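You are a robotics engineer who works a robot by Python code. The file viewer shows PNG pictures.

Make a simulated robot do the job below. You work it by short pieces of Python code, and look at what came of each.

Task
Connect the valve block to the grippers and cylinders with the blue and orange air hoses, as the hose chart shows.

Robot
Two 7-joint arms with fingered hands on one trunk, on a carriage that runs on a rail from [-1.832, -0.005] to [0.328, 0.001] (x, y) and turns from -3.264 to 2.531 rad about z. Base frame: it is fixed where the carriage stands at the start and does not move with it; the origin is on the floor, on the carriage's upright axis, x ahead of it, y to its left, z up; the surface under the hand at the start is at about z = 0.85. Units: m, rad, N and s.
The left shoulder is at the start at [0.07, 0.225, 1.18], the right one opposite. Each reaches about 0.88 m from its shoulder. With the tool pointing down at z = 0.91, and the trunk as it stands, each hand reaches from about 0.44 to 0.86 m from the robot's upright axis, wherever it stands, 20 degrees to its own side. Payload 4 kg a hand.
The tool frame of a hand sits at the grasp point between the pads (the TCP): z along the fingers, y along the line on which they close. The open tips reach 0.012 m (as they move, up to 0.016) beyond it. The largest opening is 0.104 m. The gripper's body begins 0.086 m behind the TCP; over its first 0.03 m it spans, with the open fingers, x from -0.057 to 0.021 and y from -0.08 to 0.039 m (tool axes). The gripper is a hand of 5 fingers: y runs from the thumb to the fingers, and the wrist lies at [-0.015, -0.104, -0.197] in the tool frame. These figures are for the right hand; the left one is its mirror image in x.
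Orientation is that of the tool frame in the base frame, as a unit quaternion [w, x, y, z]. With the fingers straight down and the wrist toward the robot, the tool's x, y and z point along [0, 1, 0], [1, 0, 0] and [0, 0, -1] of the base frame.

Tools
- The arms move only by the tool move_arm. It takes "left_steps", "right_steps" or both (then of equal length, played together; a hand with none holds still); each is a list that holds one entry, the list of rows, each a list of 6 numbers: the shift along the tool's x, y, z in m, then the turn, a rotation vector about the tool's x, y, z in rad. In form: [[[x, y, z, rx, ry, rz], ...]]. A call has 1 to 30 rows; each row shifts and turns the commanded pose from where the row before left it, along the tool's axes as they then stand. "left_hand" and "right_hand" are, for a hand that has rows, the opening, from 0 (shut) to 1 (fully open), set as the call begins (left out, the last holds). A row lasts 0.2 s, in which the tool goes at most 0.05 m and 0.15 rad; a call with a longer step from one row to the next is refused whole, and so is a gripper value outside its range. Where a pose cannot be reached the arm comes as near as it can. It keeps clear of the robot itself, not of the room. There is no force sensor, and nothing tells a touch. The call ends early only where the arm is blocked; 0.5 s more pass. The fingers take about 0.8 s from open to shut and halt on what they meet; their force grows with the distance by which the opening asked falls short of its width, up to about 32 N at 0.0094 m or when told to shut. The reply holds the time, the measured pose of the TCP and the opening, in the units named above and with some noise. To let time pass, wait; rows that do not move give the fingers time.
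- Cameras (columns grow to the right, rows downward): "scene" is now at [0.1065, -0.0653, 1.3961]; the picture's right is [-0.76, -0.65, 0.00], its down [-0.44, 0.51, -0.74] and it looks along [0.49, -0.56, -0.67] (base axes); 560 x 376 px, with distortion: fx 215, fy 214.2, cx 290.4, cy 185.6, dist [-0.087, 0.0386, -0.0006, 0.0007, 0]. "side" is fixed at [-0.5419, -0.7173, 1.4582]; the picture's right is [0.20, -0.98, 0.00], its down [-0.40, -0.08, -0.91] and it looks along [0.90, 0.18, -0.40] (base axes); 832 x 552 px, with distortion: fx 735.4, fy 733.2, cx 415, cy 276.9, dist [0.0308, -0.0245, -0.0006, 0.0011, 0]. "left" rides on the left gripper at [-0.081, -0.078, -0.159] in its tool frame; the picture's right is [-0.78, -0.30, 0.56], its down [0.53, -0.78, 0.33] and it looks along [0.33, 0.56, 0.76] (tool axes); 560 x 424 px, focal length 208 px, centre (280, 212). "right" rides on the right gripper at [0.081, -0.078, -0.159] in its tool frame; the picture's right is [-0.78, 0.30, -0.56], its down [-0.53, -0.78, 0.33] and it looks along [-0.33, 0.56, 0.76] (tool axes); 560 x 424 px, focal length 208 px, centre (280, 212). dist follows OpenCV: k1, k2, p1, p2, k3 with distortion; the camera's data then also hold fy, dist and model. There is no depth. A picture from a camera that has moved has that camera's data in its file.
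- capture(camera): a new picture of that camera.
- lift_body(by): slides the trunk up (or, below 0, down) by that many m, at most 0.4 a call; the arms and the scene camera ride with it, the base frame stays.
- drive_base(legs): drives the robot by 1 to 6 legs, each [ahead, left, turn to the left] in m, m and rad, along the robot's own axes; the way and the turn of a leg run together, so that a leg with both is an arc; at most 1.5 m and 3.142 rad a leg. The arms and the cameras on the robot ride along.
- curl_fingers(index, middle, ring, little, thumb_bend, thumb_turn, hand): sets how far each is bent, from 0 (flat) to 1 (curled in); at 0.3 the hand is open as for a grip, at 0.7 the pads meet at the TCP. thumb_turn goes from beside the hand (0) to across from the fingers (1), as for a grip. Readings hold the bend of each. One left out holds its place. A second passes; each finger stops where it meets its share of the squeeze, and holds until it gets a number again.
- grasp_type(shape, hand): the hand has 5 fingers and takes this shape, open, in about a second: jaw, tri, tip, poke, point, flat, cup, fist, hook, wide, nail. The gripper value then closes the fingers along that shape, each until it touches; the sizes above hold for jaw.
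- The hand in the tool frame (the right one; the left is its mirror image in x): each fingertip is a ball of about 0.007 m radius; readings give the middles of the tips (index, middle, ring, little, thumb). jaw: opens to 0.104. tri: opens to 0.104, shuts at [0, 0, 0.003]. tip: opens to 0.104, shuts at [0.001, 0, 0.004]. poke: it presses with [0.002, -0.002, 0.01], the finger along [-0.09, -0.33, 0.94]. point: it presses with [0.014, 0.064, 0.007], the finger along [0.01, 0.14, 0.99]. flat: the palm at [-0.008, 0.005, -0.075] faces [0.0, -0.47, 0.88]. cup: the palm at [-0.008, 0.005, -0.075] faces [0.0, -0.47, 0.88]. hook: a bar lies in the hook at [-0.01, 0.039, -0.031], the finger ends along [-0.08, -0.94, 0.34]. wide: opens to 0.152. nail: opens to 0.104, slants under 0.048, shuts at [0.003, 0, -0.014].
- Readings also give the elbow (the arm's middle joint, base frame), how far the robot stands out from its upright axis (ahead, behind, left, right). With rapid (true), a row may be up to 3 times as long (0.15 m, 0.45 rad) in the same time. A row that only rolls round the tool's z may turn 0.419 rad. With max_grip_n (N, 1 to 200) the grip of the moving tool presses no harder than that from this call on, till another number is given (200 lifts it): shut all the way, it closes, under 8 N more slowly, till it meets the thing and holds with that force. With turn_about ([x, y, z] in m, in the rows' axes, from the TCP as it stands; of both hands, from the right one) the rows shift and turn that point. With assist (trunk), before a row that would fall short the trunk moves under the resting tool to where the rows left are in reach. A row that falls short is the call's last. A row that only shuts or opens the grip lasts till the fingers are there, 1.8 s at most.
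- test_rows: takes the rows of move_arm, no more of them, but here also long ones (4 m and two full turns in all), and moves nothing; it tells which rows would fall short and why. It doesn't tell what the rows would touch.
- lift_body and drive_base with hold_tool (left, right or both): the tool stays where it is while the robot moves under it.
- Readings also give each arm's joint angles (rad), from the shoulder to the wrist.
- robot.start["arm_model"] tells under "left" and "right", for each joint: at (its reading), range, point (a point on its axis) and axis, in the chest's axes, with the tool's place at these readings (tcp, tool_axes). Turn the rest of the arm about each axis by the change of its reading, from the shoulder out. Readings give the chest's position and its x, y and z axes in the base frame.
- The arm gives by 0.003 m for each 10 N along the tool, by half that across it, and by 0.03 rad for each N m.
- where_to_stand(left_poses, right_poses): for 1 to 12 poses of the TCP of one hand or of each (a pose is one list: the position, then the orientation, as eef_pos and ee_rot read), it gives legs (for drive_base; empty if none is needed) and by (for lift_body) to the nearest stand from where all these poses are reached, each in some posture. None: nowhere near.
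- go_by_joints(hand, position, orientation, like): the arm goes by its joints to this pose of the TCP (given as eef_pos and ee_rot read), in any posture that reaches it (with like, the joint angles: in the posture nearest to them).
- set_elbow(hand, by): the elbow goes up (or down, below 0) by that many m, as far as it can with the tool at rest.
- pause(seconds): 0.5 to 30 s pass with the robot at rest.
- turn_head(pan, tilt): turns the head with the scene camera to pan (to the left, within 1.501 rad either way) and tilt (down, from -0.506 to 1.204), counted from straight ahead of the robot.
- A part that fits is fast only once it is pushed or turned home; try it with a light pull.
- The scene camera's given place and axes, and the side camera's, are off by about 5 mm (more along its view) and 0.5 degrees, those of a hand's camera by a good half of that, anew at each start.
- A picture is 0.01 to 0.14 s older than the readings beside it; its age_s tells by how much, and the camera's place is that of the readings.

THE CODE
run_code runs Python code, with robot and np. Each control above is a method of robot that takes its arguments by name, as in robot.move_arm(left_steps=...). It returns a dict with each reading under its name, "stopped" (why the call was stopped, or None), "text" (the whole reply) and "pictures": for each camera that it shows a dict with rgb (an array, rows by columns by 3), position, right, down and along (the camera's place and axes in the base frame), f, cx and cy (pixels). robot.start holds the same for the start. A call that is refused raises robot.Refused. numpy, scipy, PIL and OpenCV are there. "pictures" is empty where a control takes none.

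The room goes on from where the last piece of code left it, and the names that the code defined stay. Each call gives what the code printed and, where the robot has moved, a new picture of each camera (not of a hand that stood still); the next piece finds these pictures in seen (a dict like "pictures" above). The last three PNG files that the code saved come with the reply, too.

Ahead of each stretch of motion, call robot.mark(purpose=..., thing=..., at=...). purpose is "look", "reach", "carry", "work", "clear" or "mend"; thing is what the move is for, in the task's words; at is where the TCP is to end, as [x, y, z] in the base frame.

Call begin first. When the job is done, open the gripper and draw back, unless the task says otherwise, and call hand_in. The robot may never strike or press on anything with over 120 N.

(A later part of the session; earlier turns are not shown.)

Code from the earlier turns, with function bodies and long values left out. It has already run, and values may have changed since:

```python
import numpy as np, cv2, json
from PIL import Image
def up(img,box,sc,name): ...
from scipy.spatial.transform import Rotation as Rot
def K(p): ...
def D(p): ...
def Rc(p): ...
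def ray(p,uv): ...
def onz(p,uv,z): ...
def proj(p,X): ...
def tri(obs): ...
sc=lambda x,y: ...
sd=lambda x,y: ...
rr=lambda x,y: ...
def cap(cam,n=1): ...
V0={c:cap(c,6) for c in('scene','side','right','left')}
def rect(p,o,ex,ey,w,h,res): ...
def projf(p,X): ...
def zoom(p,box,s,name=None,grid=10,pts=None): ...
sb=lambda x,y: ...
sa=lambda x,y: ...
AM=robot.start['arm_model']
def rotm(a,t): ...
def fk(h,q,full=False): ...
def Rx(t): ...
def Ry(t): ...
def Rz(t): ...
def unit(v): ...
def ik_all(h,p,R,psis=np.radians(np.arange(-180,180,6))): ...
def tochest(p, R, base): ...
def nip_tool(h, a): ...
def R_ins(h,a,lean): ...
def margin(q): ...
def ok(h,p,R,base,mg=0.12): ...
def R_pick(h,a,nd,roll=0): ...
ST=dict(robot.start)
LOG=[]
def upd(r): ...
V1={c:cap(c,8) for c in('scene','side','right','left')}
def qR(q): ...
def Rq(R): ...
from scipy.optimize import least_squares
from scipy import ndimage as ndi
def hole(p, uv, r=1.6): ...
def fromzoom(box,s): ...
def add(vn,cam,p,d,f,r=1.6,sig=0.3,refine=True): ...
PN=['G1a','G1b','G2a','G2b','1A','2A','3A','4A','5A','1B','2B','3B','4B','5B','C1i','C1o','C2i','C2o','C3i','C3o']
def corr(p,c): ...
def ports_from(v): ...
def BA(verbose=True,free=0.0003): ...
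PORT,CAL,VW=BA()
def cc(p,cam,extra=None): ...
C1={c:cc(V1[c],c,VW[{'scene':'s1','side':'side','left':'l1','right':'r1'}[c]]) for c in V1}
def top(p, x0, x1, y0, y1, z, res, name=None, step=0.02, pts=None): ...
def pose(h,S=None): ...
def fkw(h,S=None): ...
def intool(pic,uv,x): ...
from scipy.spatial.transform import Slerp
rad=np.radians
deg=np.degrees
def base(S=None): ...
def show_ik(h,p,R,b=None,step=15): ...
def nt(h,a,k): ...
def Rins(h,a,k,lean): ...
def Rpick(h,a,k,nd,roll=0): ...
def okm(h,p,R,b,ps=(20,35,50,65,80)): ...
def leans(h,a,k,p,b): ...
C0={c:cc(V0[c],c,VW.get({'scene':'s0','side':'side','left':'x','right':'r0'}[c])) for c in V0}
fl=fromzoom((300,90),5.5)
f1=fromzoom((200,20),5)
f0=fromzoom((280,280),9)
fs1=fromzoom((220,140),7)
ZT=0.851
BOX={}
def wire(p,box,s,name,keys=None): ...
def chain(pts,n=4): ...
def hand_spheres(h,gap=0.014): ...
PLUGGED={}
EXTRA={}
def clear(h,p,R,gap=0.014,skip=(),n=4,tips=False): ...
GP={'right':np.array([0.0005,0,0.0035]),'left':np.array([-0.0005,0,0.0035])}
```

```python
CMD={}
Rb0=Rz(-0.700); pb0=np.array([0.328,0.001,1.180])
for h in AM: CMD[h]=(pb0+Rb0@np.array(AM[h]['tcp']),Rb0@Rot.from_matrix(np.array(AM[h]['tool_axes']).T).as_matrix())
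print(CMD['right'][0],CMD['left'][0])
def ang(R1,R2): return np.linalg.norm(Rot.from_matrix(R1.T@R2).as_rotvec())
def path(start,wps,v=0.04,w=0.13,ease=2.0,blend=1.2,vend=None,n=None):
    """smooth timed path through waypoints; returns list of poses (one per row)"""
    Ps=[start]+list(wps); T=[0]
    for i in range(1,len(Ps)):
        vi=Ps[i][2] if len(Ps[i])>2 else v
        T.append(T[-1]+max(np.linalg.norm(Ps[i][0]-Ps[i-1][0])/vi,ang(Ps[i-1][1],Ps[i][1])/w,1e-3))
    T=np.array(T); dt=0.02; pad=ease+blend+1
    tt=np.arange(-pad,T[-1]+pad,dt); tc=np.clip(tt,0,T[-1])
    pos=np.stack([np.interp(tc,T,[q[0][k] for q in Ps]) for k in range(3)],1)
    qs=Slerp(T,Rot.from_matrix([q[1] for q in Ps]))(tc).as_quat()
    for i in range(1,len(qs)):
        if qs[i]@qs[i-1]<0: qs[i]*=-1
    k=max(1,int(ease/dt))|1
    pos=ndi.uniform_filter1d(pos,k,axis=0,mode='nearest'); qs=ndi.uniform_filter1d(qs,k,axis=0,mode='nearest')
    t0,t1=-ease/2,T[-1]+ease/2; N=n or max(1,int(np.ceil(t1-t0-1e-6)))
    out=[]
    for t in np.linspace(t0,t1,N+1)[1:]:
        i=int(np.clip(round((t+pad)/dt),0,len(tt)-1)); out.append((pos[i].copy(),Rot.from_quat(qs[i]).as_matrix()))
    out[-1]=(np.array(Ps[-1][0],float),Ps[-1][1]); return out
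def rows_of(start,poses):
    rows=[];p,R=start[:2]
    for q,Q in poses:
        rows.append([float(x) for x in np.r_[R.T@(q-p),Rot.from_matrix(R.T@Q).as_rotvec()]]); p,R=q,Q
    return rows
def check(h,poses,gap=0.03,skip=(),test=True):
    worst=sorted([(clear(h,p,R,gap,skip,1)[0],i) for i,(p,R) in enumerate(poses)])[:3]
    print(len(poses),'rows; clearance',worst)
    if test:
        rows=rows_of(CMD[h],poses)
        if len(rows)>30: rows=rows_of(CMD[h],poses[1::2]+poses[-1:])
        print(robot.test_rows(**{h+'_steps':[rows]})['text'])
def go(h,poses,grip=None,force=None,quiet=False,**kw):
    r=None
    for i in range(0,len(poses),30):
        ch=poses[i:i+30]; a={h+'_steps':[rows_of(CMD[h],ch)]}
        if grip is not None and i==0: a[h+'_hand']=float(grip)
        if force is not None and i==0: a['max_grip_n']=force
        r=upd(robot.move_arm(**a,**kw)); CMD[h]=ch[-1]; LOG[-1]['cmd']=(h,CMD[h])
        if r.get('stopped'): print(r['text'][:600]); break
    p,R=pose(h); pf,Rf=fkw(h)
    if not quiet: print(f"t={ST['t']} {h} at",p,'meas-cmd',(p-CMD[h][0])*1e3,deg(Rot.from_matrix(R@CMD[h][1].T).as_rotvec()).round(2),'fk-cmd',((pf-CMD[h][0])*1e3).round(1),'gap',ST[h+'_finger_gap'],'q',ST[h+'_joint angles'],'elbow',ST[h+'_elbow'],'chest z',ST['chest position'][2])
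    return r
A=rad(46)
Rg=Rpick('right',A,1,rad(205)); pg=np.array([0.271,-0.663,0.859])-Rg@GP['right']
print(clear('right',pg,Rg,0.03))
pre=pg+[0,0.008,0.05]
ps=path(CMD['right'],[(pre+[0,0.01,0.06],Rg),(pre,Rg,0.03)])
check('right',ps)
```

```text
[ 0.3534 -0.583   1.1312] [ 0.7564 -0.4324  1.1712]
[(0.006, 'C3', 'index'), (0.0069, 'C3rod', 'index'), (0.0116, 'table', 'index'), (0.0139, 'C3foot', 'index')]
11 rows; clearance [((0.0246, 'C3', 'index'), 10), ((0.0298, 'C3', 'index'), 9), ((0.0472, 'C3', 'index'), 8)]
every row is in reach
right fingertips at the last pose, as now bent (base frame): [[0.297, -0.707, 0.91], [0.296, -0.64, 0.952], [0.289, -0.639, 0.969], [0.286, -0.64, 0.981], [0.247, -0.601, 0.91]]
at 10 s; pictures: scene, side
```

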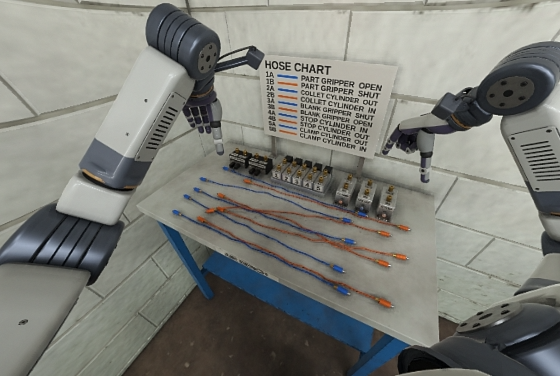

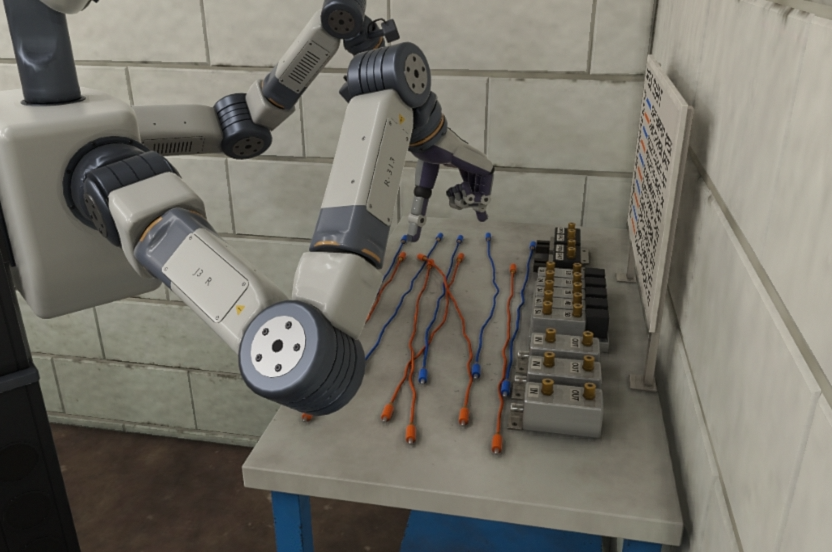

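```python
for z in(1.24,1.28):
    b=(0.328,0,-0.7,z); print('z',z)
    R=Rpick('right',A,1,rad(182)); show_ik('right',np.array([0.271,-0.645,0.861]),R,b)
    print('ins'); R=Rins('right',A,1,rad(160)); so=ik_all('right',*tochest(PORT['1B']+[0,0,0.018],R,b),psis=rad([45])); print([s[0].round(2) for s in so])
```

```text
z 1.24
  psi -30 [ 0.32 -0.3   0.77  1.88 -1.09 -1.15 -0.26] m 0.1 elbow [ 0.38 -0.23  0.93]
  psi -15 [ 0.19 -0.14  0.58  1.88 -0.98 -1.33 -0.14] m 0.26 elbow [ 0.32 -0.24  0.91]
  psi 0 [ 0.09  0.04  0.41  1.88 -0.85 -1.51 -0.01] m 0.44 elbow [ 0.26 -0.27  0.9 ]
  psi 15 [ 0.03  0.23  0.26  1.88 -0.71 -1.66  0.15] m 0.35 elbow [ 0.2  -0.3   0.91]
  psi 30 [-0.01  0.44  0.11  1.88 -0.53 -1.79  0.33] m 0.22 elbow [ 0.15 -0.34  0.93]
  psi 45 [-0.02  0.64 -0.05  1.88 -0.33 -1.88  0.53] m 0.13 elbow [ 0.12 -0.38  0.97]
  psi 60 [ 0.02  0.84 -0.24  1.88 -0.11 -1.92  0.75] m 0.08 elbow [ 0.09 -0.42  1.01]
  psi 75 [ 0.15  1.04 -0.51  1.88  0.11 -1.92  0.98] m 0.08 elbow [ 0.08 -0.47  1.06]
  psi 90 [ 0.46  1.19 -0.95  1.88  0.33 -1.88  1.21] m 0.13 elbow [ 0.09 -0.5   1.12]
  psi 105 [ 1.04  1.25 -1.66  1.88  0.53 -1.79  1.41] m 0.22 elbow [ 0.12 -0.53  1.17]
  psi 120 [ 1.56  1.16 -2.32  1.88  0.71 -1.66  1.59] m 0.25 elbow [ 0.15 -0.55  1.23]
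ins
[array([ 0.91,  0.39, -0.68,  1.  , -0.01, -0.97,  2.01])]
z 1.28
  psi -30 [ 0.29 -0.3   0.79  1.79 -1.1  -1.07 -0.15] m 0.1 elbow [ 0.37 -0.22  0.97]
  psi -15 [ 0.16 -0.15  0.59  1.79 -0.99 -1.26 -0.04] m 0.25 elbow [ 0.31 -0.23  0.95]
  psi 0 [ 0.06  0.03  0.41  1.79 -0.86 -1.42  0.09] m 0.43 elbow [ 0.26 -0.26  0.94]
  psi 15 [-0.    0.21  0.25  1.79 -0.72 -1.57  0.24] m 0.43 elbow [ 0.2  -0.29  0.95]
  psi 30 [-0.04  0.41  0.09  1.79 -0.55 -1.7   0.4 ] m 0.31 elbow [ 0.15 -0.33  0.97]
  psi 45 [-0.04  0.61 -0.08  1.79 -0.36 -1.79  0.6 ] m 0.22 elbow [ 0.12 -0.37  1.  ]
  psi 60 [ 0.01  0.8  -0.29  1.79 -0.15 -1.84  0.8 ] m 0.16 elbow [ 0.1  -0.42  1.04]
  psi 75 [ 0.14  0.98 -0.56  1.79  0.07 -1.85  1.02] m 0.15 elbow [ 0.09 -0.46  1.09]
  psi 90 [ 0.42  1.13 -0.97  1.79  0.28 -1.82  1.24] m 0.19 elbow [ 0.1  -0.5   1.14]
  psi 105 [ 0.89  1.19 -1.58  1.79  0.48 -1.74  1.44] m 0.27 elbow [ 0.13 -0.53  1.19]
  psi 120 [ 1.36  1.12 -2.19  1.79  0.65 -1.63  1.61] m 0.38 elbow [ 0.16 -0.55  1.24]
ins
[array([ 0.88,  0.35, -0.69,  0.9 , -0.06, -0.88,  2.06])]
at 10 s; pictures: none, as the robot has not moved
```

```python
robot.mark(purpose='reach',thing='orange air hose, near plug',at=[float(x) for x in pg])
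r=upd(robot.lift_body(by=0.09))
for h in CMD: CMD[h]=(CMD[h][0]+[0,0,0.09],CMD[h][1])
print(ST['right_eef_pos'],ST['chest position'])
pre=pg+[0,0.004,0.035]
ps=path(CMD['right'],[(pre+[0,0.012,0.06],Rg),(pre,Rg,0.03)])
r=go('right',ps,grip=0.3)
print(ST['right_fingertips'],ST['right_bend'])
V3={c:cap(c,4) for c in('scene','side','right','left')}
zoom(V3['right'],(200,170,360,310),7,'a.png',grid=20)
zoom(V3['side'],(420,330,580,480),6,'b.png',grid=20)
```

```text
[0.3533, -0.5839, 1.2204] [0.3294, -0.0008, 1.2691]
t=14.8 right at [ 0.2721 -0.6589  0.8971] meas-cmd [-0.7775 -0.7755  0.235 ] [ 0.08 -0.05  0.15] fk-cmd [0.  0.3 0.7] gap 0.0309 q [-0.213, 1.031, -0.175, 2.032, -0.037, -1.588, 0.684] elbow [0.0356, -0.4266, 1.0944] chest z 1.2702
[[0.0005, 0.0217, 0.0037], [-0.009, -0.0029, -0.0479], [-0.0257, -0.0075, -0.055], [-0.0358, -0.0085, -0.0613], [0.0004, -0.0236, 0.0039]] [0.58, 0.93, 0.95, 0.96, 0.58, 1.0]
at 15 s; pictures: scene, right, left, side, a.png, b.png
```

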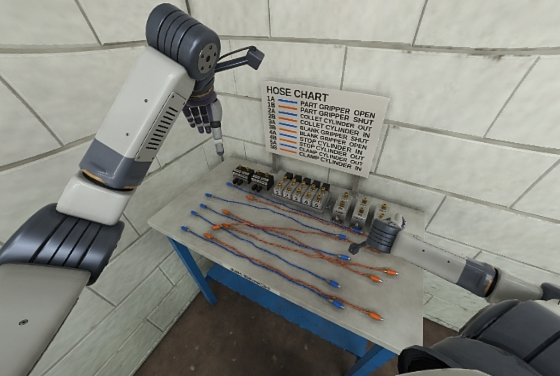

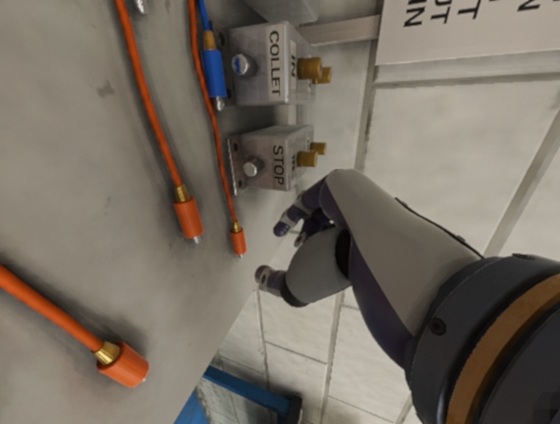

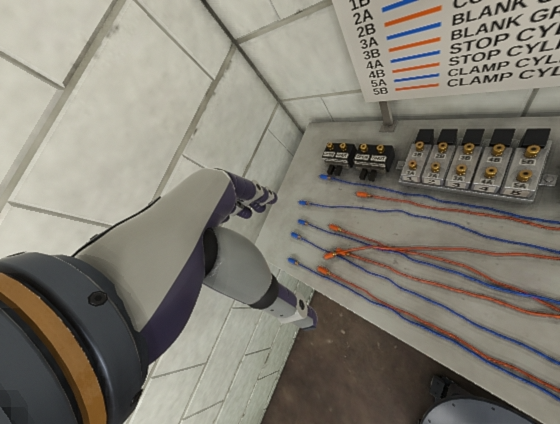

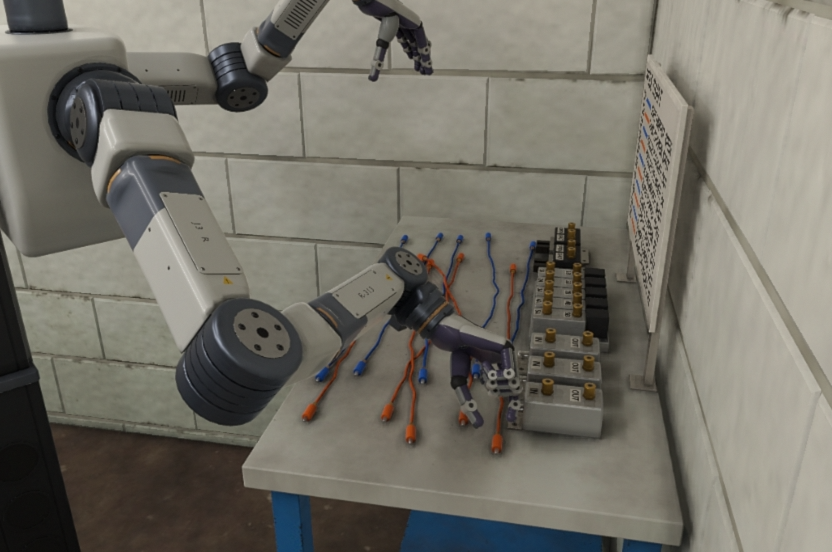

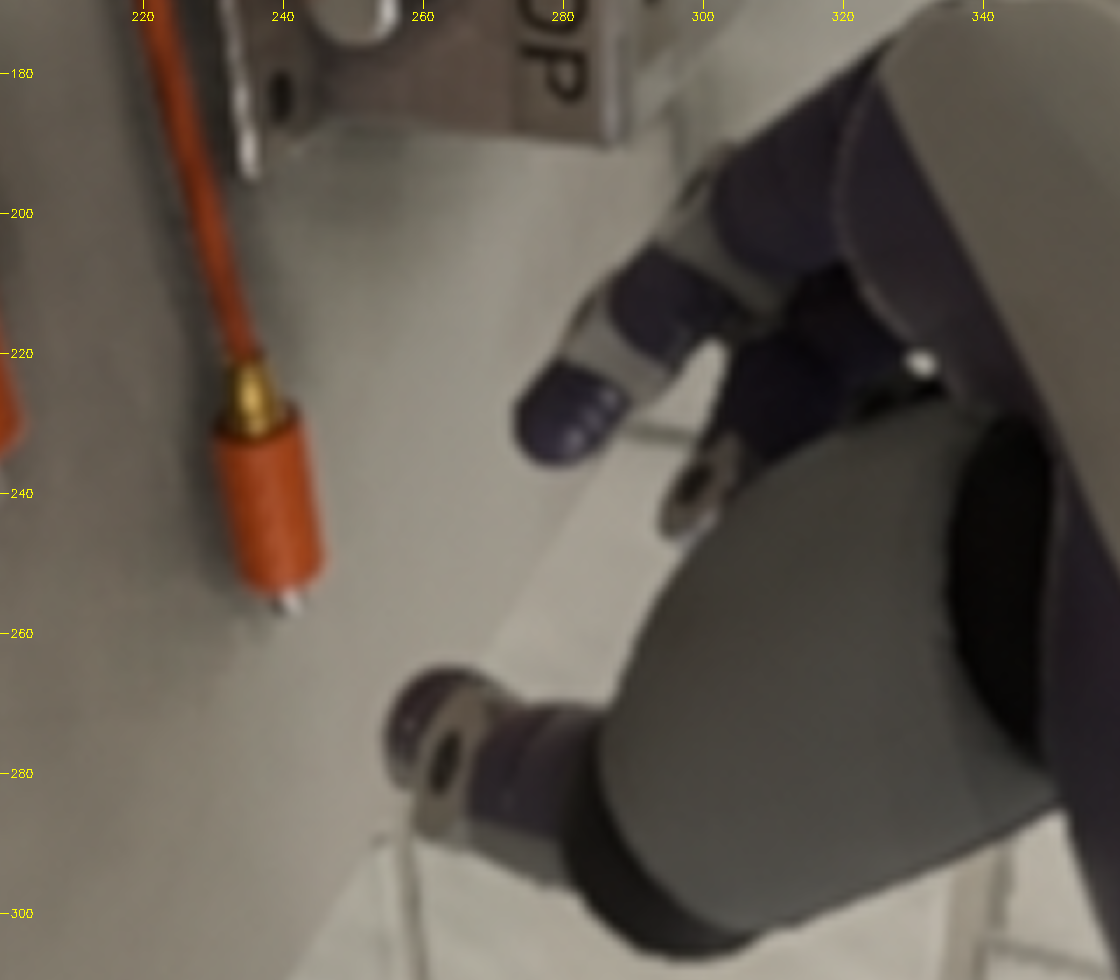

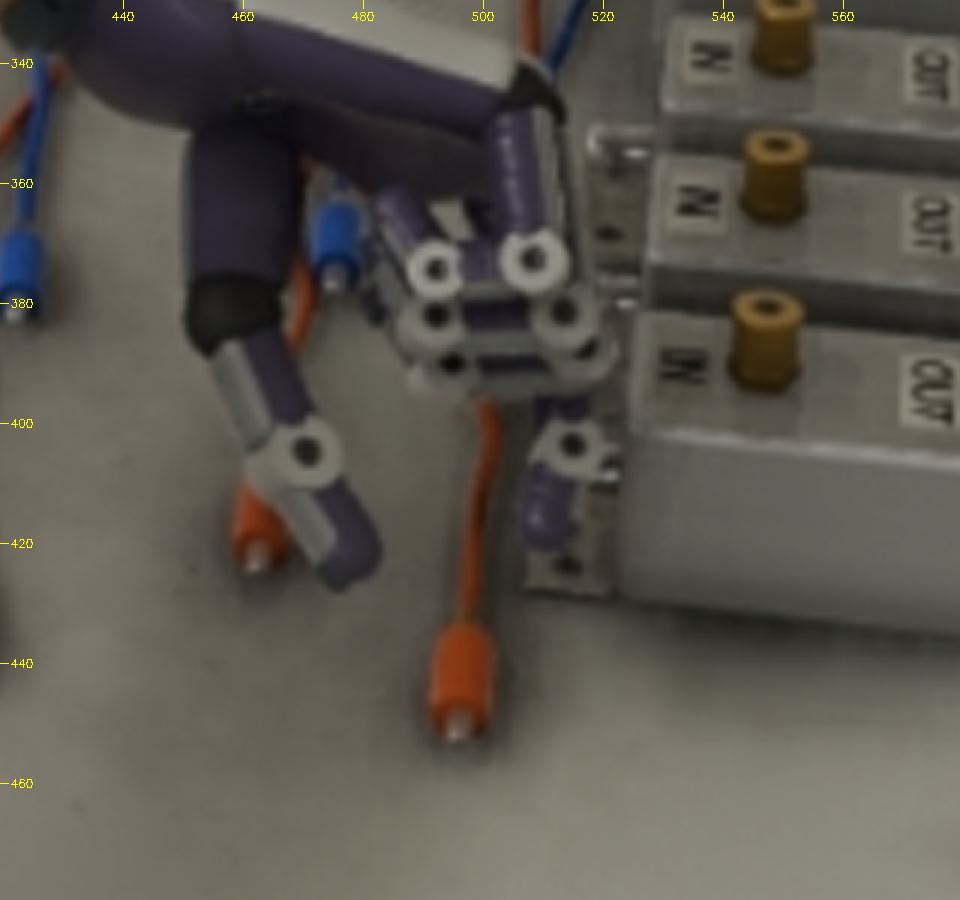

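```python
MOUNT={}
for h in('left','right'):
    Ps=[];Rs=[]
    for V,S in((V0,robot.start),(V1,LOG[1])):
        R=qR(S[h+'_ee_rot']); Rs.append(R.T@Rc(V[h])*([[-1],[1],[1]] if h=='left' else 1)*([-1,1,1] if h=='left' else 1))
    MOUNT[h]=Rs
Rm=Rot.from_matrix(MOUNT['left']+MOUNT['right']).mean().as_matrix()
MOUNT={'right':(np.array([0.081,-0.078,-0.1595]),Rm),'left':(np.array([-0.081,-0.078,-0.1595]),Rm*[[-1],[1],[1]]*[-1,1,1])}
def setpose(p,h,T):
    q=dict(p); q['position']=T[0]+T[1]@MOUNT[h][0]; q['right'],q['down'],q['along']=(T[1]@MOUNT[h][1]).T; q['T']=T; return q
def chroma(rgb,col):
    f=rgb.astype(float); S=f.sum(-1)+20
    if col=='o': return np.clip(((f[...,0]-f[...,1])/S-0.04)/0.29,0,1)
    return np.clip(((f[...,2]-f[...,0])/S-0.03)/0.33,0,1)
DIM=dict(r=0.007,L=0.026)
TH=np.linspace(0,2*np.pi,32,endpoint=False)
def frame(n):
    a=unit(np.cross(n,[0,0,1.] if abs(n[2])<0.9 else [1.,0,0])); return a,np.cross(n,a)
def hull(p,c,n,segs):
    a,b=frame(n); ring=np.cos(TH)[:,None]*a+np.sin(TH)[:,None]*b
    uv=projf(p,np.vstack([c+n*s+ring*r for s,r in segs]))
    idx=cv2.convexHull(uv.astype(np.float32),returnPoints=False)[:,0]; return uv[idx]
def sdist(poly,U):
    e=np.roll(poly,-1,0)-poly; L=np.linalg.norm(e,axis=1); k=L>1e-6; nrm=np.stack([e[k,1],-e[k,0]],1)/L[k,None]
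    if ((poly.mean(0)-poly[k])*nrm).sum(1).mean()>0: nrm=-nrm
    return (U@nrm.T-(poly[k]*nrm).sum(1)).max(1)
def parts(p,c,n,dim=None):
    d=dim or DIM; L=d['L']/2
    return dict(body=hull(p,c,n,[(-L,d['r']),(L,d['r'])]),fer=hull(p,c,n,[(-L,.0042),(-L-.010,.003)]),nip=hull(p,c,n,[(L,.003),(L+.008,.003),(L+.010,.002)]),hose=hull(p,c,n,[(-L-.008,.003),(-L-.03,.005)]))
def fitplug(views,c,n,col,prior=None,occl=None,fitdim=False,iters=3,verbose=True):
    """views: list of (pic,weight); prior(c,n)->residuals; occl: spheres in world (N,4)"""
    c=np.array(c,float);n=unit(n);dim=dict(DIM)
    for it in range(iters):
        data=[]
        for p,wt in views:
            P_=parts(p,c,n,dim); lo=np.floor(P_['body'].min(0)-5).astype(int); hi=np.ceil(P_['body'].max(0)+5).astype(int)
            H,W=p['rgb'].shape[:2]; lo=np.maximum(lo,0); hi=np.minimum(hi,[W-1,H-1])
            if (hi<=lo).any(): continue
            X,Y=np.meshgrid(np.arange(lo[0],hi[0]+1),np.arange(lo[1],hi[1]+1)); U=np.stack([X.ravel(),Y.ravel()],1).astype(float)
            m=chroma(p['rgb'][Y.ravel(),X.ravel()],col); d=sdist(P_['body'],U)
            use=(np.abs(d)<(4 if it<iters-1 else 2.5))&(sdist(P_['fer'],U)>0.8)&(sdist(P_['hose'],U)>0.8)
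            if n@(p['position']-c)>0: use&=sdist(P_['nip'],U)>0.8
            one=np.zeros(len(U),bool)
            if occl is not None:
                rr_=np.stack([(U[:,0]-p['cx'])/p['f'],(U[:,1]-p['cy'])/p['f'],np.ones(len(U))],1)@Rc(p).T; rr_/=np.linalg.norm(rr_,axis=1)[:,None]
                if D(p).any():
                    o_,d0=ray(p,U.mean(0)); rr_=rr_+(d0-unit(rr_.mean(0))); rr_/=np.linalg.norm(rr_,axis=1)[:,None]
                O=occl[:,:3]-p['position']; t=rr_@O.T; ds=np.sqrt(np.maximum(0,(O**2).sum(1)-t**2)); dc=np.linalg.norm(c-p['position'])
                one=((ds<occl[:,3]+0.0012+1.0*dc/p['f'])&(t<dc+0.006)).any(1)
            data.append((p,wt,U[use],m[use],one[use]))
        a,b=frame(n)
        def un(x): return c+x[:3]*1e-3,unit(n+a*x[3]*.05+b*x[4]*.05),({'r':dim['r']+x[5]*1e-3,'L':dim['L']+x[6]*1e-3} if fitdim else dim)
        def res(x):
            c2,n2,d2=un(x); out=[]
            for p,wt,U,m,one in data:
                L=d2['L']/2; mm=1/(1+np.exp(np.clip(sdist(hull(p,c2,n2,[(-L,d2['r']),(L,d2['r'])]),U)/(0.42 if it==iters-1 else 0.7),-30,30)))
                e=m-mm; e=np.where(one,np.maximum(e,0),e); out.append(e*wt/0.35)
            if prior: out.append(np.atleast_1d(prior(c2,n2)))
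            out.append(x*0.02); return np.concatenate(out)
        s=least_squares(res,np.zeros(7 if fitdim else 5),diff_step=None,loss='soft_l1',f_scale=1.5,x_scale=1.0,jac=lambda x:np.stack([(res(x+e*.03)-res(x-e*.03))/.06 for e in np.eye(len(x))],1))
        c,n,dim=un(s.x)
    if verbose:
        sd=np.sqrt(np.diag(np.linalg.inv(s.jac.T@s.jac))); print('plug',c,n,'az',round(deg(np.arctan2(n[1],n[0])),1),'sd mm',sd[:3].round(2),'deg',(sd[3:5]*2.9).round(1),'rms',(np.sqrt((s.fun**2).mean())*.35).round(2),dim if fitdim else '')
    return c,n
def view(p,c,n=None,size=0.045,px=440,pts=None,polys=None):
    uv=projf(p,c)[0]; z=(np.array(c)-p['position'])@p['along']; hw=max(10,int(round(size*p['f']/z))); s=px/(2*hw)
    box=(int(round(uv[0]))-hw,int(round(uv[1]))-hw,int(round(uv[0]))+hw,int(round(uv[1]))+hw)
    im=zoom(p,box,s,grid=10 if hw<30 else 20,pts=None if pts is None else projf(p,pts)); im=cv2.resize(im,(px,px)) if im.shape[0]!=px or im.shape[1]!=px else im
    PL=list(polys or [])
    if n is not None: PL+=[v for k,v in parts(p,np.array(c),n).items() if k!='hose']
    for v in PL: cv2.polylines(im,[np.round(((v-box[:2]+.5)*s-.5)*16).astype(np.int32)],True,(0,255,0),1,cv2.LINE_AA,4)
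    return im
def save(ims,name='a.png'): Image.fromarray(np.hstack(ims)).save(name)
pr=cc(setpose(V3['right'],'right',CMD['right']),'right'); psd=C1['side']; psd3=cc(V3['side'],'side',VW['side'])
ims=[]
for c0,az in[((0.269,-0.663,0.858),182),((0.324,-0.612,0.858),183),((0.312,-0.503,0.858),180)]:
    n0=np.array([np.cos(rad(az)),np.sin(rad(az)),0])
    vs=[(pr,1),(psd,1),(C0['right'],.7)]
    c_,n_=fitplug(vs,c0,n0,'o',fitdim=True,iters=4); ims.append(np.vstack([view(p,c_,n_,0.03,330) for p,_ in vs]))
save(ims)
tips=np.array(ST['right_fingertips'])[[0,4]]@CMD['right'][1].T+CMD['right'][0]
print(projf(pr,tips),projf(psd3,tips))
```

```text
plug [ 0.2701 -0.6641  0.8555] [-0.9992 -0.0406 -0.0008] az -177.7 sd mm [0.27 0.13 0.13] deg [0.9 1. ] rms 0.1 {'r': np.float64(0.006033155612518997), 'L': np.float64(0.02349319885090389)}
plug [ 0.3248 -0.6123  0.8551] [-0.9989 -0.0456  0.0076] az -177.4 sd mm [0.13 0.13 0.15] deg [0.8 1. ] rms 0.12 {'r': np.float64(0.006441503563219317), 'L': np.float64(0.024920711600782235)}
plug [ 0.315  -0.5041  0.8556] [-0.9999 -0.0149  0.0025] az -179.1 sd mm [0.53 0.15 0.4 ] deg [1.2 3.2] rms 0.08 {'r': np.float64(0.006210095545757459), 'L': np.float64(0.022999663941503646)}
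[[278.523  230.729 ]
 [262.821  274.4115]] [[509.3513 417.9596]
 [476.6287 422.9081]]
at 15 s; pictures: a.png
```

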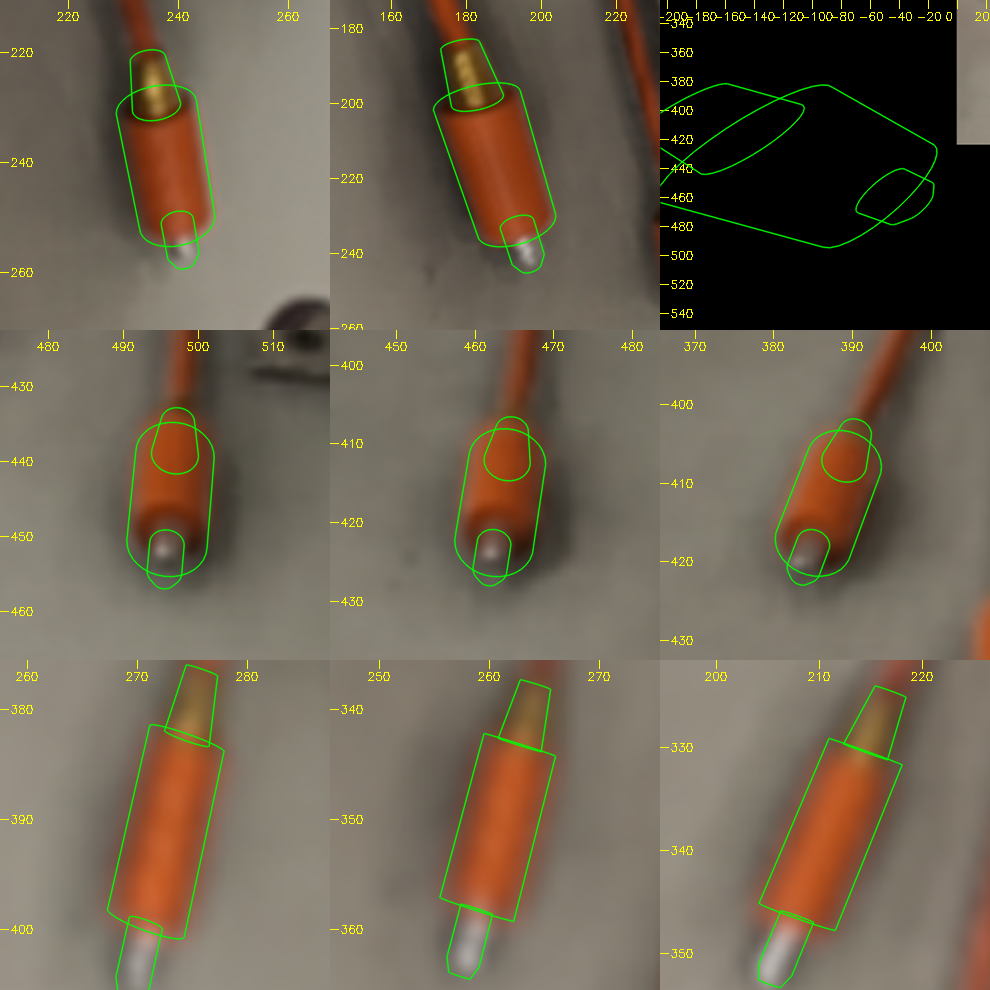

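```python
DIM=dict(r=0.0065,L=0.0255); ZT=0.850; BOX['table']=(0.165,1.19,-0.89,-0.347,0.80,ZT)
GP={'right':np.array([0.0005,-0.0008,0.0038]),'left':np.array([-0.0005,-0.0008,0.0038])}
R1=Rpick('right',A,1,rad(191)); p1=np.array([0.2725,-0.6575,0.8577])-R1@GP['right']
R2=Rpick('right',A,1,rad(182)); p2=np.array([0.2725,-0.652,0.8577])-R2@GP['right']
print(clear('right',p1,R1,0.031),clear('right',p2,R2,0.02))
ps=path(CMD['right'],[(p1+[0,0,0.012],R1,0.015),(p1,R1,0.008)])
r=go('right',ps)
pr=cc(setpose(cap('right',2),'right',CMD['right']),'right'); psd=cc(cap('side',2),'side',VW['side'])
save([view(pr,p1,None,0.04,560),view(psd,p1,None,0.04,560)])
```

```text
[(0.0013, 'C3', 'index'), (0.008, 'C3rod', 'index'), (0.0115, 'table', 'index'), (0.0153, 'C3foot', 'index')] [(0.0048, 'C3', 'index'), (0.0103, 'C3rod', 'index'), (0.0115, 'table', 'index'), (0.018, 'C3foot', 'index')]
t=16.4 right at [ 0.275  -0.6564  0.8626] meas-cmd [0.1092 1.4503 1.8192] [-0.2   0.25  0.21] fk-cmd [0.8 1.1 2.5] gap 0.0295 q [-0.04, 0.86, -0.269, 1.848, -0.138, -1.733, 0.737] elbow [0.0808, -0.4167, 1.046] chest z 1.2716
at 16 s; pictures: scene, right, side, a.png
```

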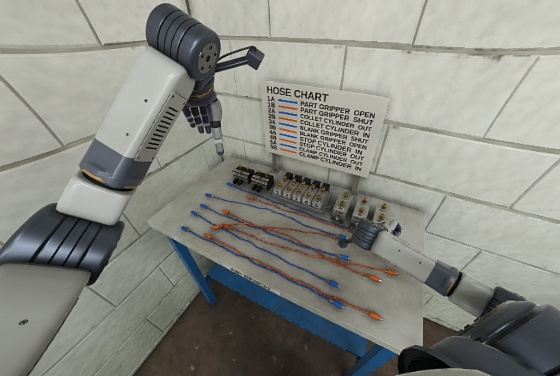

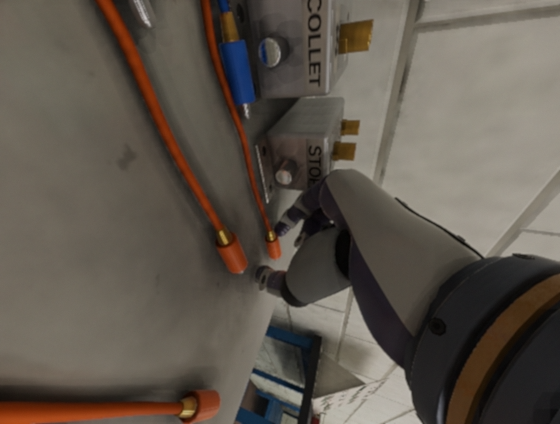

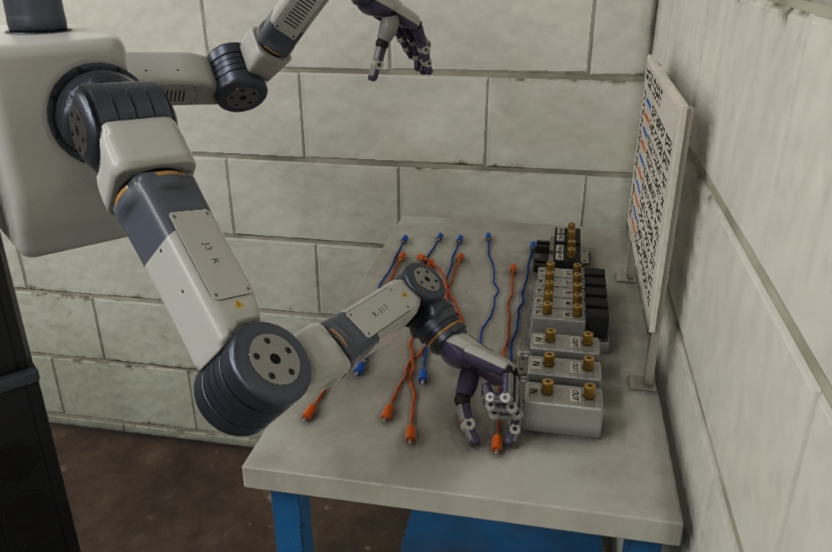

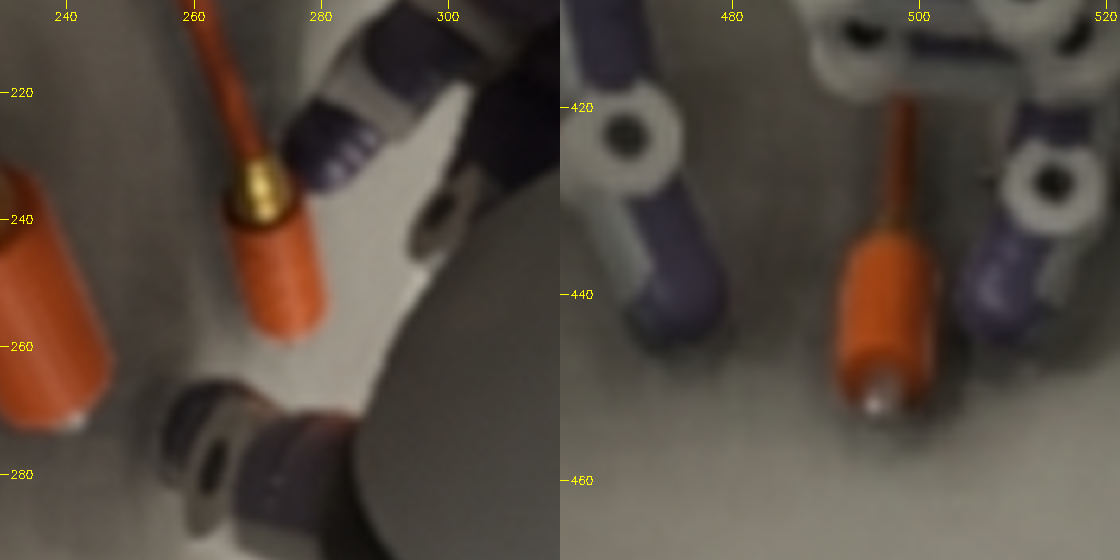

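```python
BASE=[0.328,0.001,-0.700,1.270]
def fkn(h,S=None):
    S=S or ST; p,R=fk(h,S[h+'_joint angles']); Rb=Rz(BASE[2]); return np.array([BASE[0],BASE[1],BASE[3]])+Rb@p,Rb@R
for S in LOG[-2:]:
    f_=fkn('right',S); print((f_[0]-S['cmd'][1][0])*1e3,deg(Rot.from_matrix(f_[1]@S['cmd'][1][1].T).as_rotvec()),S['right_fingertips'][0],S['right_fingertips'][4],S['right_bend'],S['chest position'])
c_,n_=fitplug([(pr,1),(psd,1)],(0.2701,-0.6641,0.8555),(-1,-.04,0),'o')
print(CMD['right'][1].T@(c_-CMD['right'][0]))
tips=np.array(ST['right_fingertips'])[[0,4]]@CMD['right'][1].T+CMD['right'][0]
save([view(pr,c_,n_,0.04,560,tips),view(psd,c_,n_,0.04,560,tips)])
```

```text
[-0.2417  0.0171  0.5144] [ 0.1138 -0.0247  0.205 ] [0.0005, 0.0217, 0.0037] [0.0004, -0.0236, 0.0039] [0.58, 0.93, 0.95, 0.96, 0.58, 1.0] [0.3276, 0.0013, 1.2702]
[0.134  0.5136 0.5817] [-0.2261  0.1091  0.0644] [0.0005, 0.022, 0.0048] [0.0004, -0.0236, 0.0039] [0.56, 0.93, 0.95, 0.96, 0.58, 1.0] [0.3279, 0.0018, 1.2716]
plug [ 0.2728 -0.6642  0.8567] [-0.9957 -0.0797 -0.0479] az -175.4 sd mm [0.3  0.14 0.12] deg [0.7 0.7] rms 0.16 
[0.0005 0.0058 0.0052]
at 16 s; pictures: a.png
```

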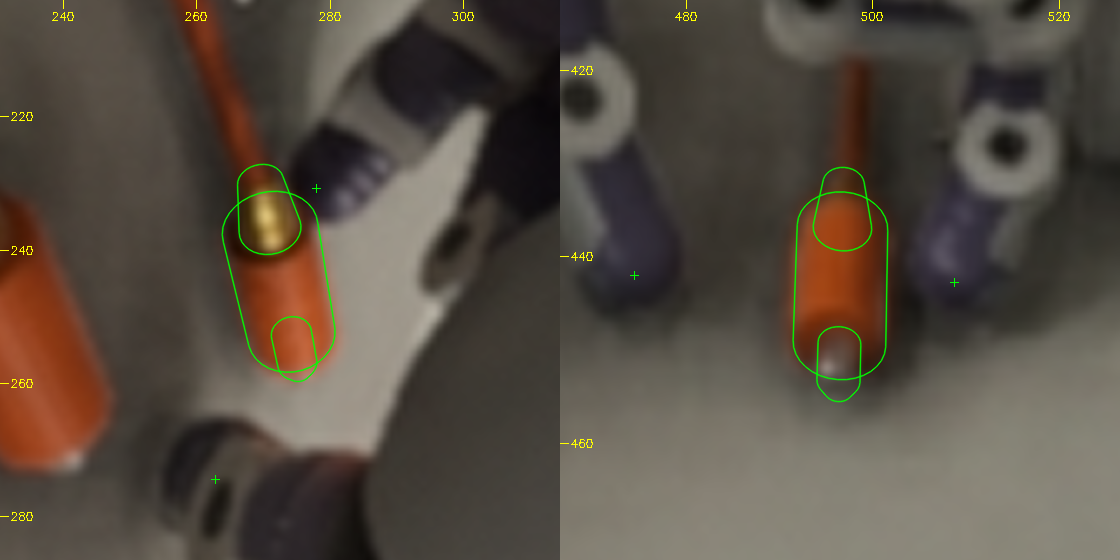

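```python
p2=np.array([0.2735,-0.655,0.8585])-R2@GP['right']
ps=path(CMD['right'],[(p2,R2)],ease=1.0,n=3)
ps+= [ps[-1]]*2
r=go('right',ps,grip=0.0,force=12)
print(ST['right_fingertips'],ST['right_bend'])
pr=cc(setpose(cap('right',2),'right',CMD['right']),'right'); psd=cc(cap('side',2),'side',VW['side'])
save([view(pr,p2,None,0.04,560),view(psd,p2,None,0.04,560)])
```

```text
t=18.0 right at [ 0.2768 -0.6572  0.8622] meas-cmd [ 0.9934 -1.4801  0.6192] [0.2  0.16 0.02] fk-cmd [0.3 0.2 1.8] gap 0.0092 q [0.045, 0.794, -0.267, 1.77, -0.157, -1.848, 0.756] elbow [0.1059, -0.4192, 1.0293] chest z 1.2716
[[0.0017, 0.0085, 0.0043], [-0.0096, -0.0037, -0.0514], [-0.0247, -0.0064, -0.0604], [-0.0352, -0.0078, -0.0659], [0.0, -0.0135, 0.0035]] [0.69, 0.96, 0.98, 0.99, 0.66, 1.0]
at 18 s; pictures: scene, right, side, a.png
```

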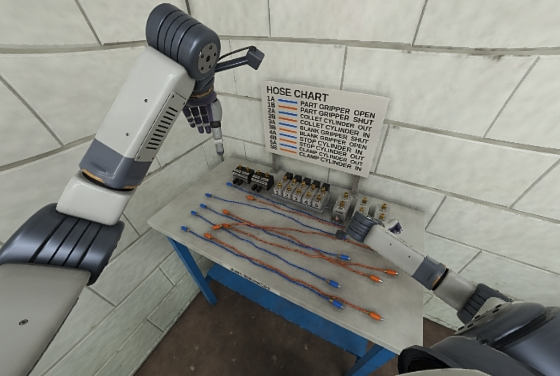

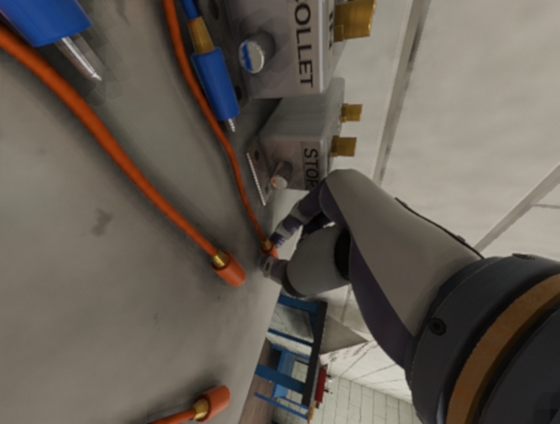

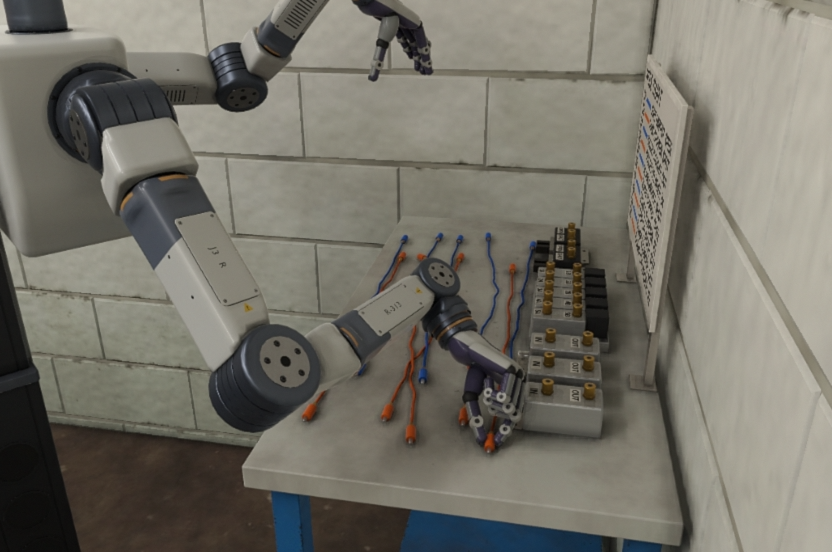

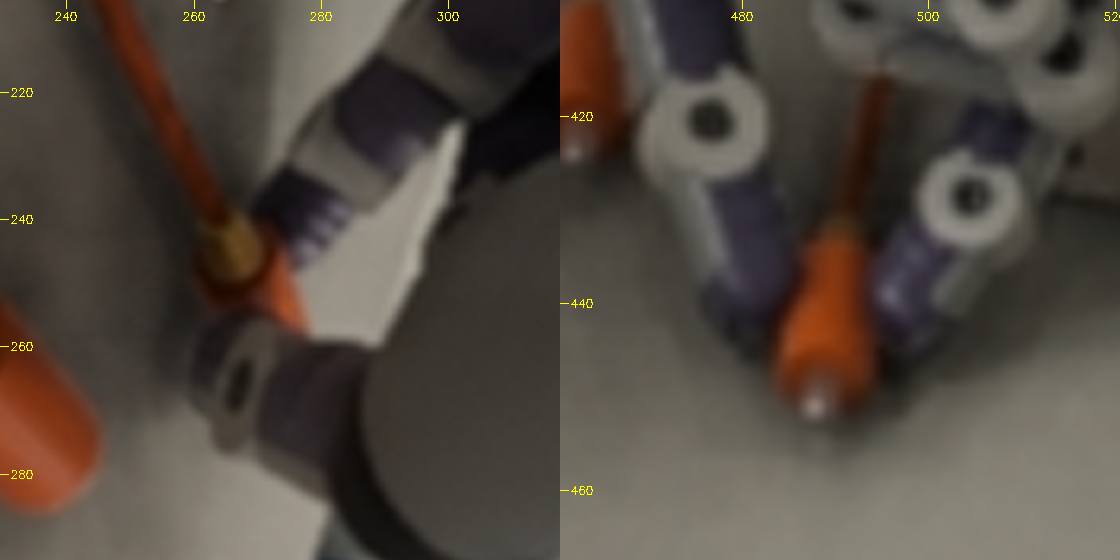

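```python
def slerp(R1,R2,t): return Slerp([0,1],Rot.from_matrix([R1,R2]))(t).as_matrix()
Ri=Rins('right',A,1,rad(155))
pi_=PORT['1B']+[0,0,0.015]-Ri@GP['right']
robot.mark(purpose='carry',thing='orange air hose to valve port 1B',at=[float(x) for x in pi_])
p0,R0=CMD['right']
wps=[(p0+[0.004,0.008,0.035],R0,0.02),(np.array([0.40,-0.625,0.99]),slerp(R0,Ri,0.45)),(np.array([0.60,-0.635,1.01]),slerp(R0,Ri,0.9)),(np.array([0.72,-0.66,1.0]),Ri)]
ps=path(CMD['right'],wps)
check('right',ps,0.01)
r=go('right',ps,grip=0.0,force=25)
print(ST['right_fingertips'],ST['right_bend'])
pr=cc(setpose(cap('right',2),'right',CMD['right']),'right'); psd=cc(cap('side',2),'side',VW['side']); pl=cc(cap('left',2),'left')
q=CMD['right'][0]
save([view(pr,q,None,0.04,500),view(psd,q,None,0.08,500),view(pl,q,None,0.08,500)])
```

```text
19 rows; clearance [((0.0043, 'C3', 'index'), 0), ((0.0067, 'C3', 'index'), 1), ((0.0167, 'C3', 'index'), 2)]
every row is in reach
right fingertips at the last pose, as now bent (base frame): [[0.72, -0.669, 0.998], [0.682, -0.638, 1.03], [0.668, -0.627, 1.024], [0.657, -0.622, 1.02], [0.728, -0.648, 0.998]]
t=22.4 right at [ 0.7207 -0.66    1.0008] meas-cmd [0.7 0.  0.8] [-0.19  0.11  0.07] fk-cmd [ 0.7 -1.1  0.1] gap 0.0001 q [0.6, 0.229, -0.368, 1.527, -0.325, -1.356, 1.885] elbow [0.3475, -0.4021, 1.007] chest z 1.2711
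[[0.0054, -0.0131, -0.0036], [-0.0086, -0.0015, -0.0582], [-0.0246, -0.0055, -0.0658], [-0.0369, -0.0047, -0.0714], [-0.0058, 0.008, -0.0023]] [0.76, 1.0, 1.0, 1.0, 0.76, 1.0]
at 22 s; pictures: scene, right, side, a.png
```

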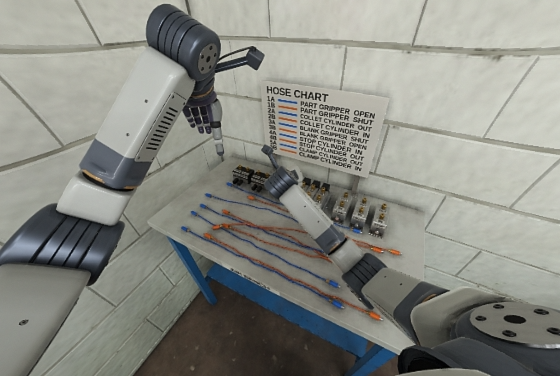

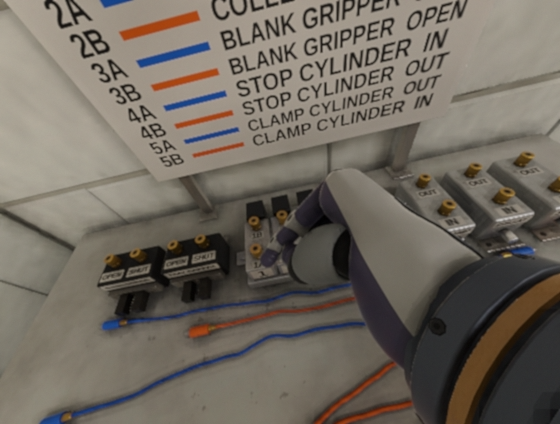

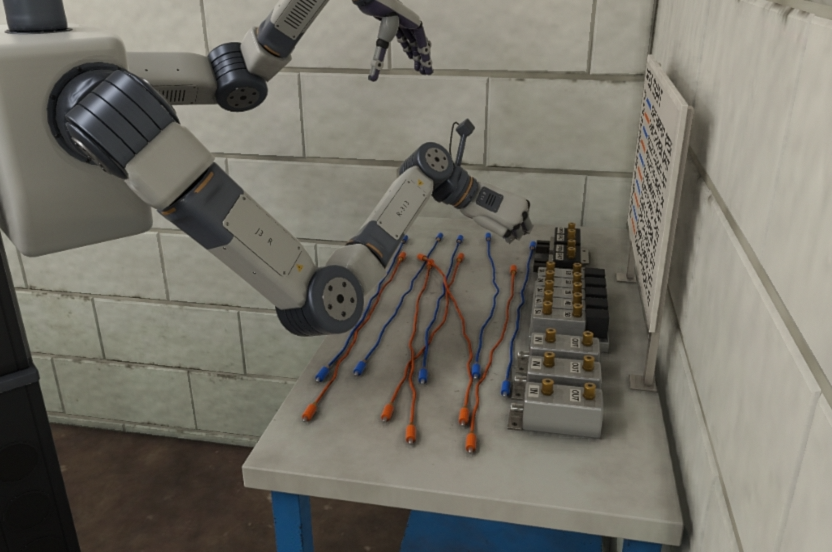

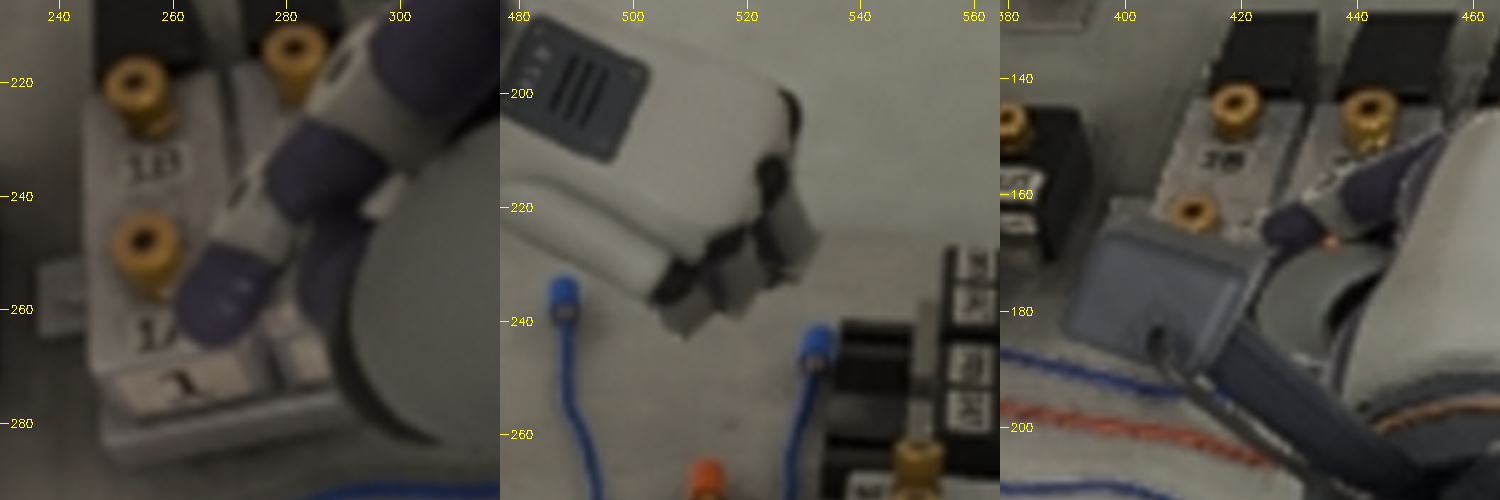

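```python
pr4=cc(setpose(cap('right',8),'right',CMD['right']),'right'); ph=cc(cap('scene',3),'scene')
im=rect(pr4,(1.03,-0.719,0.925),(-1,0,0),(0,0,-1),0.23,0.06,0.0002)
im2=zoom(pr4,(85,225,245,335),7,grid=0)
Image.fromarray(im).save('a.png'); Image.fromarray(im2).save('b.png')
top(psd,0.22,0.6,-0.72,-0.5,0.8565,0.0004,'c.png',0.02)
```

```text
at 22 s; pictures: a.png, b.png, c.png
```

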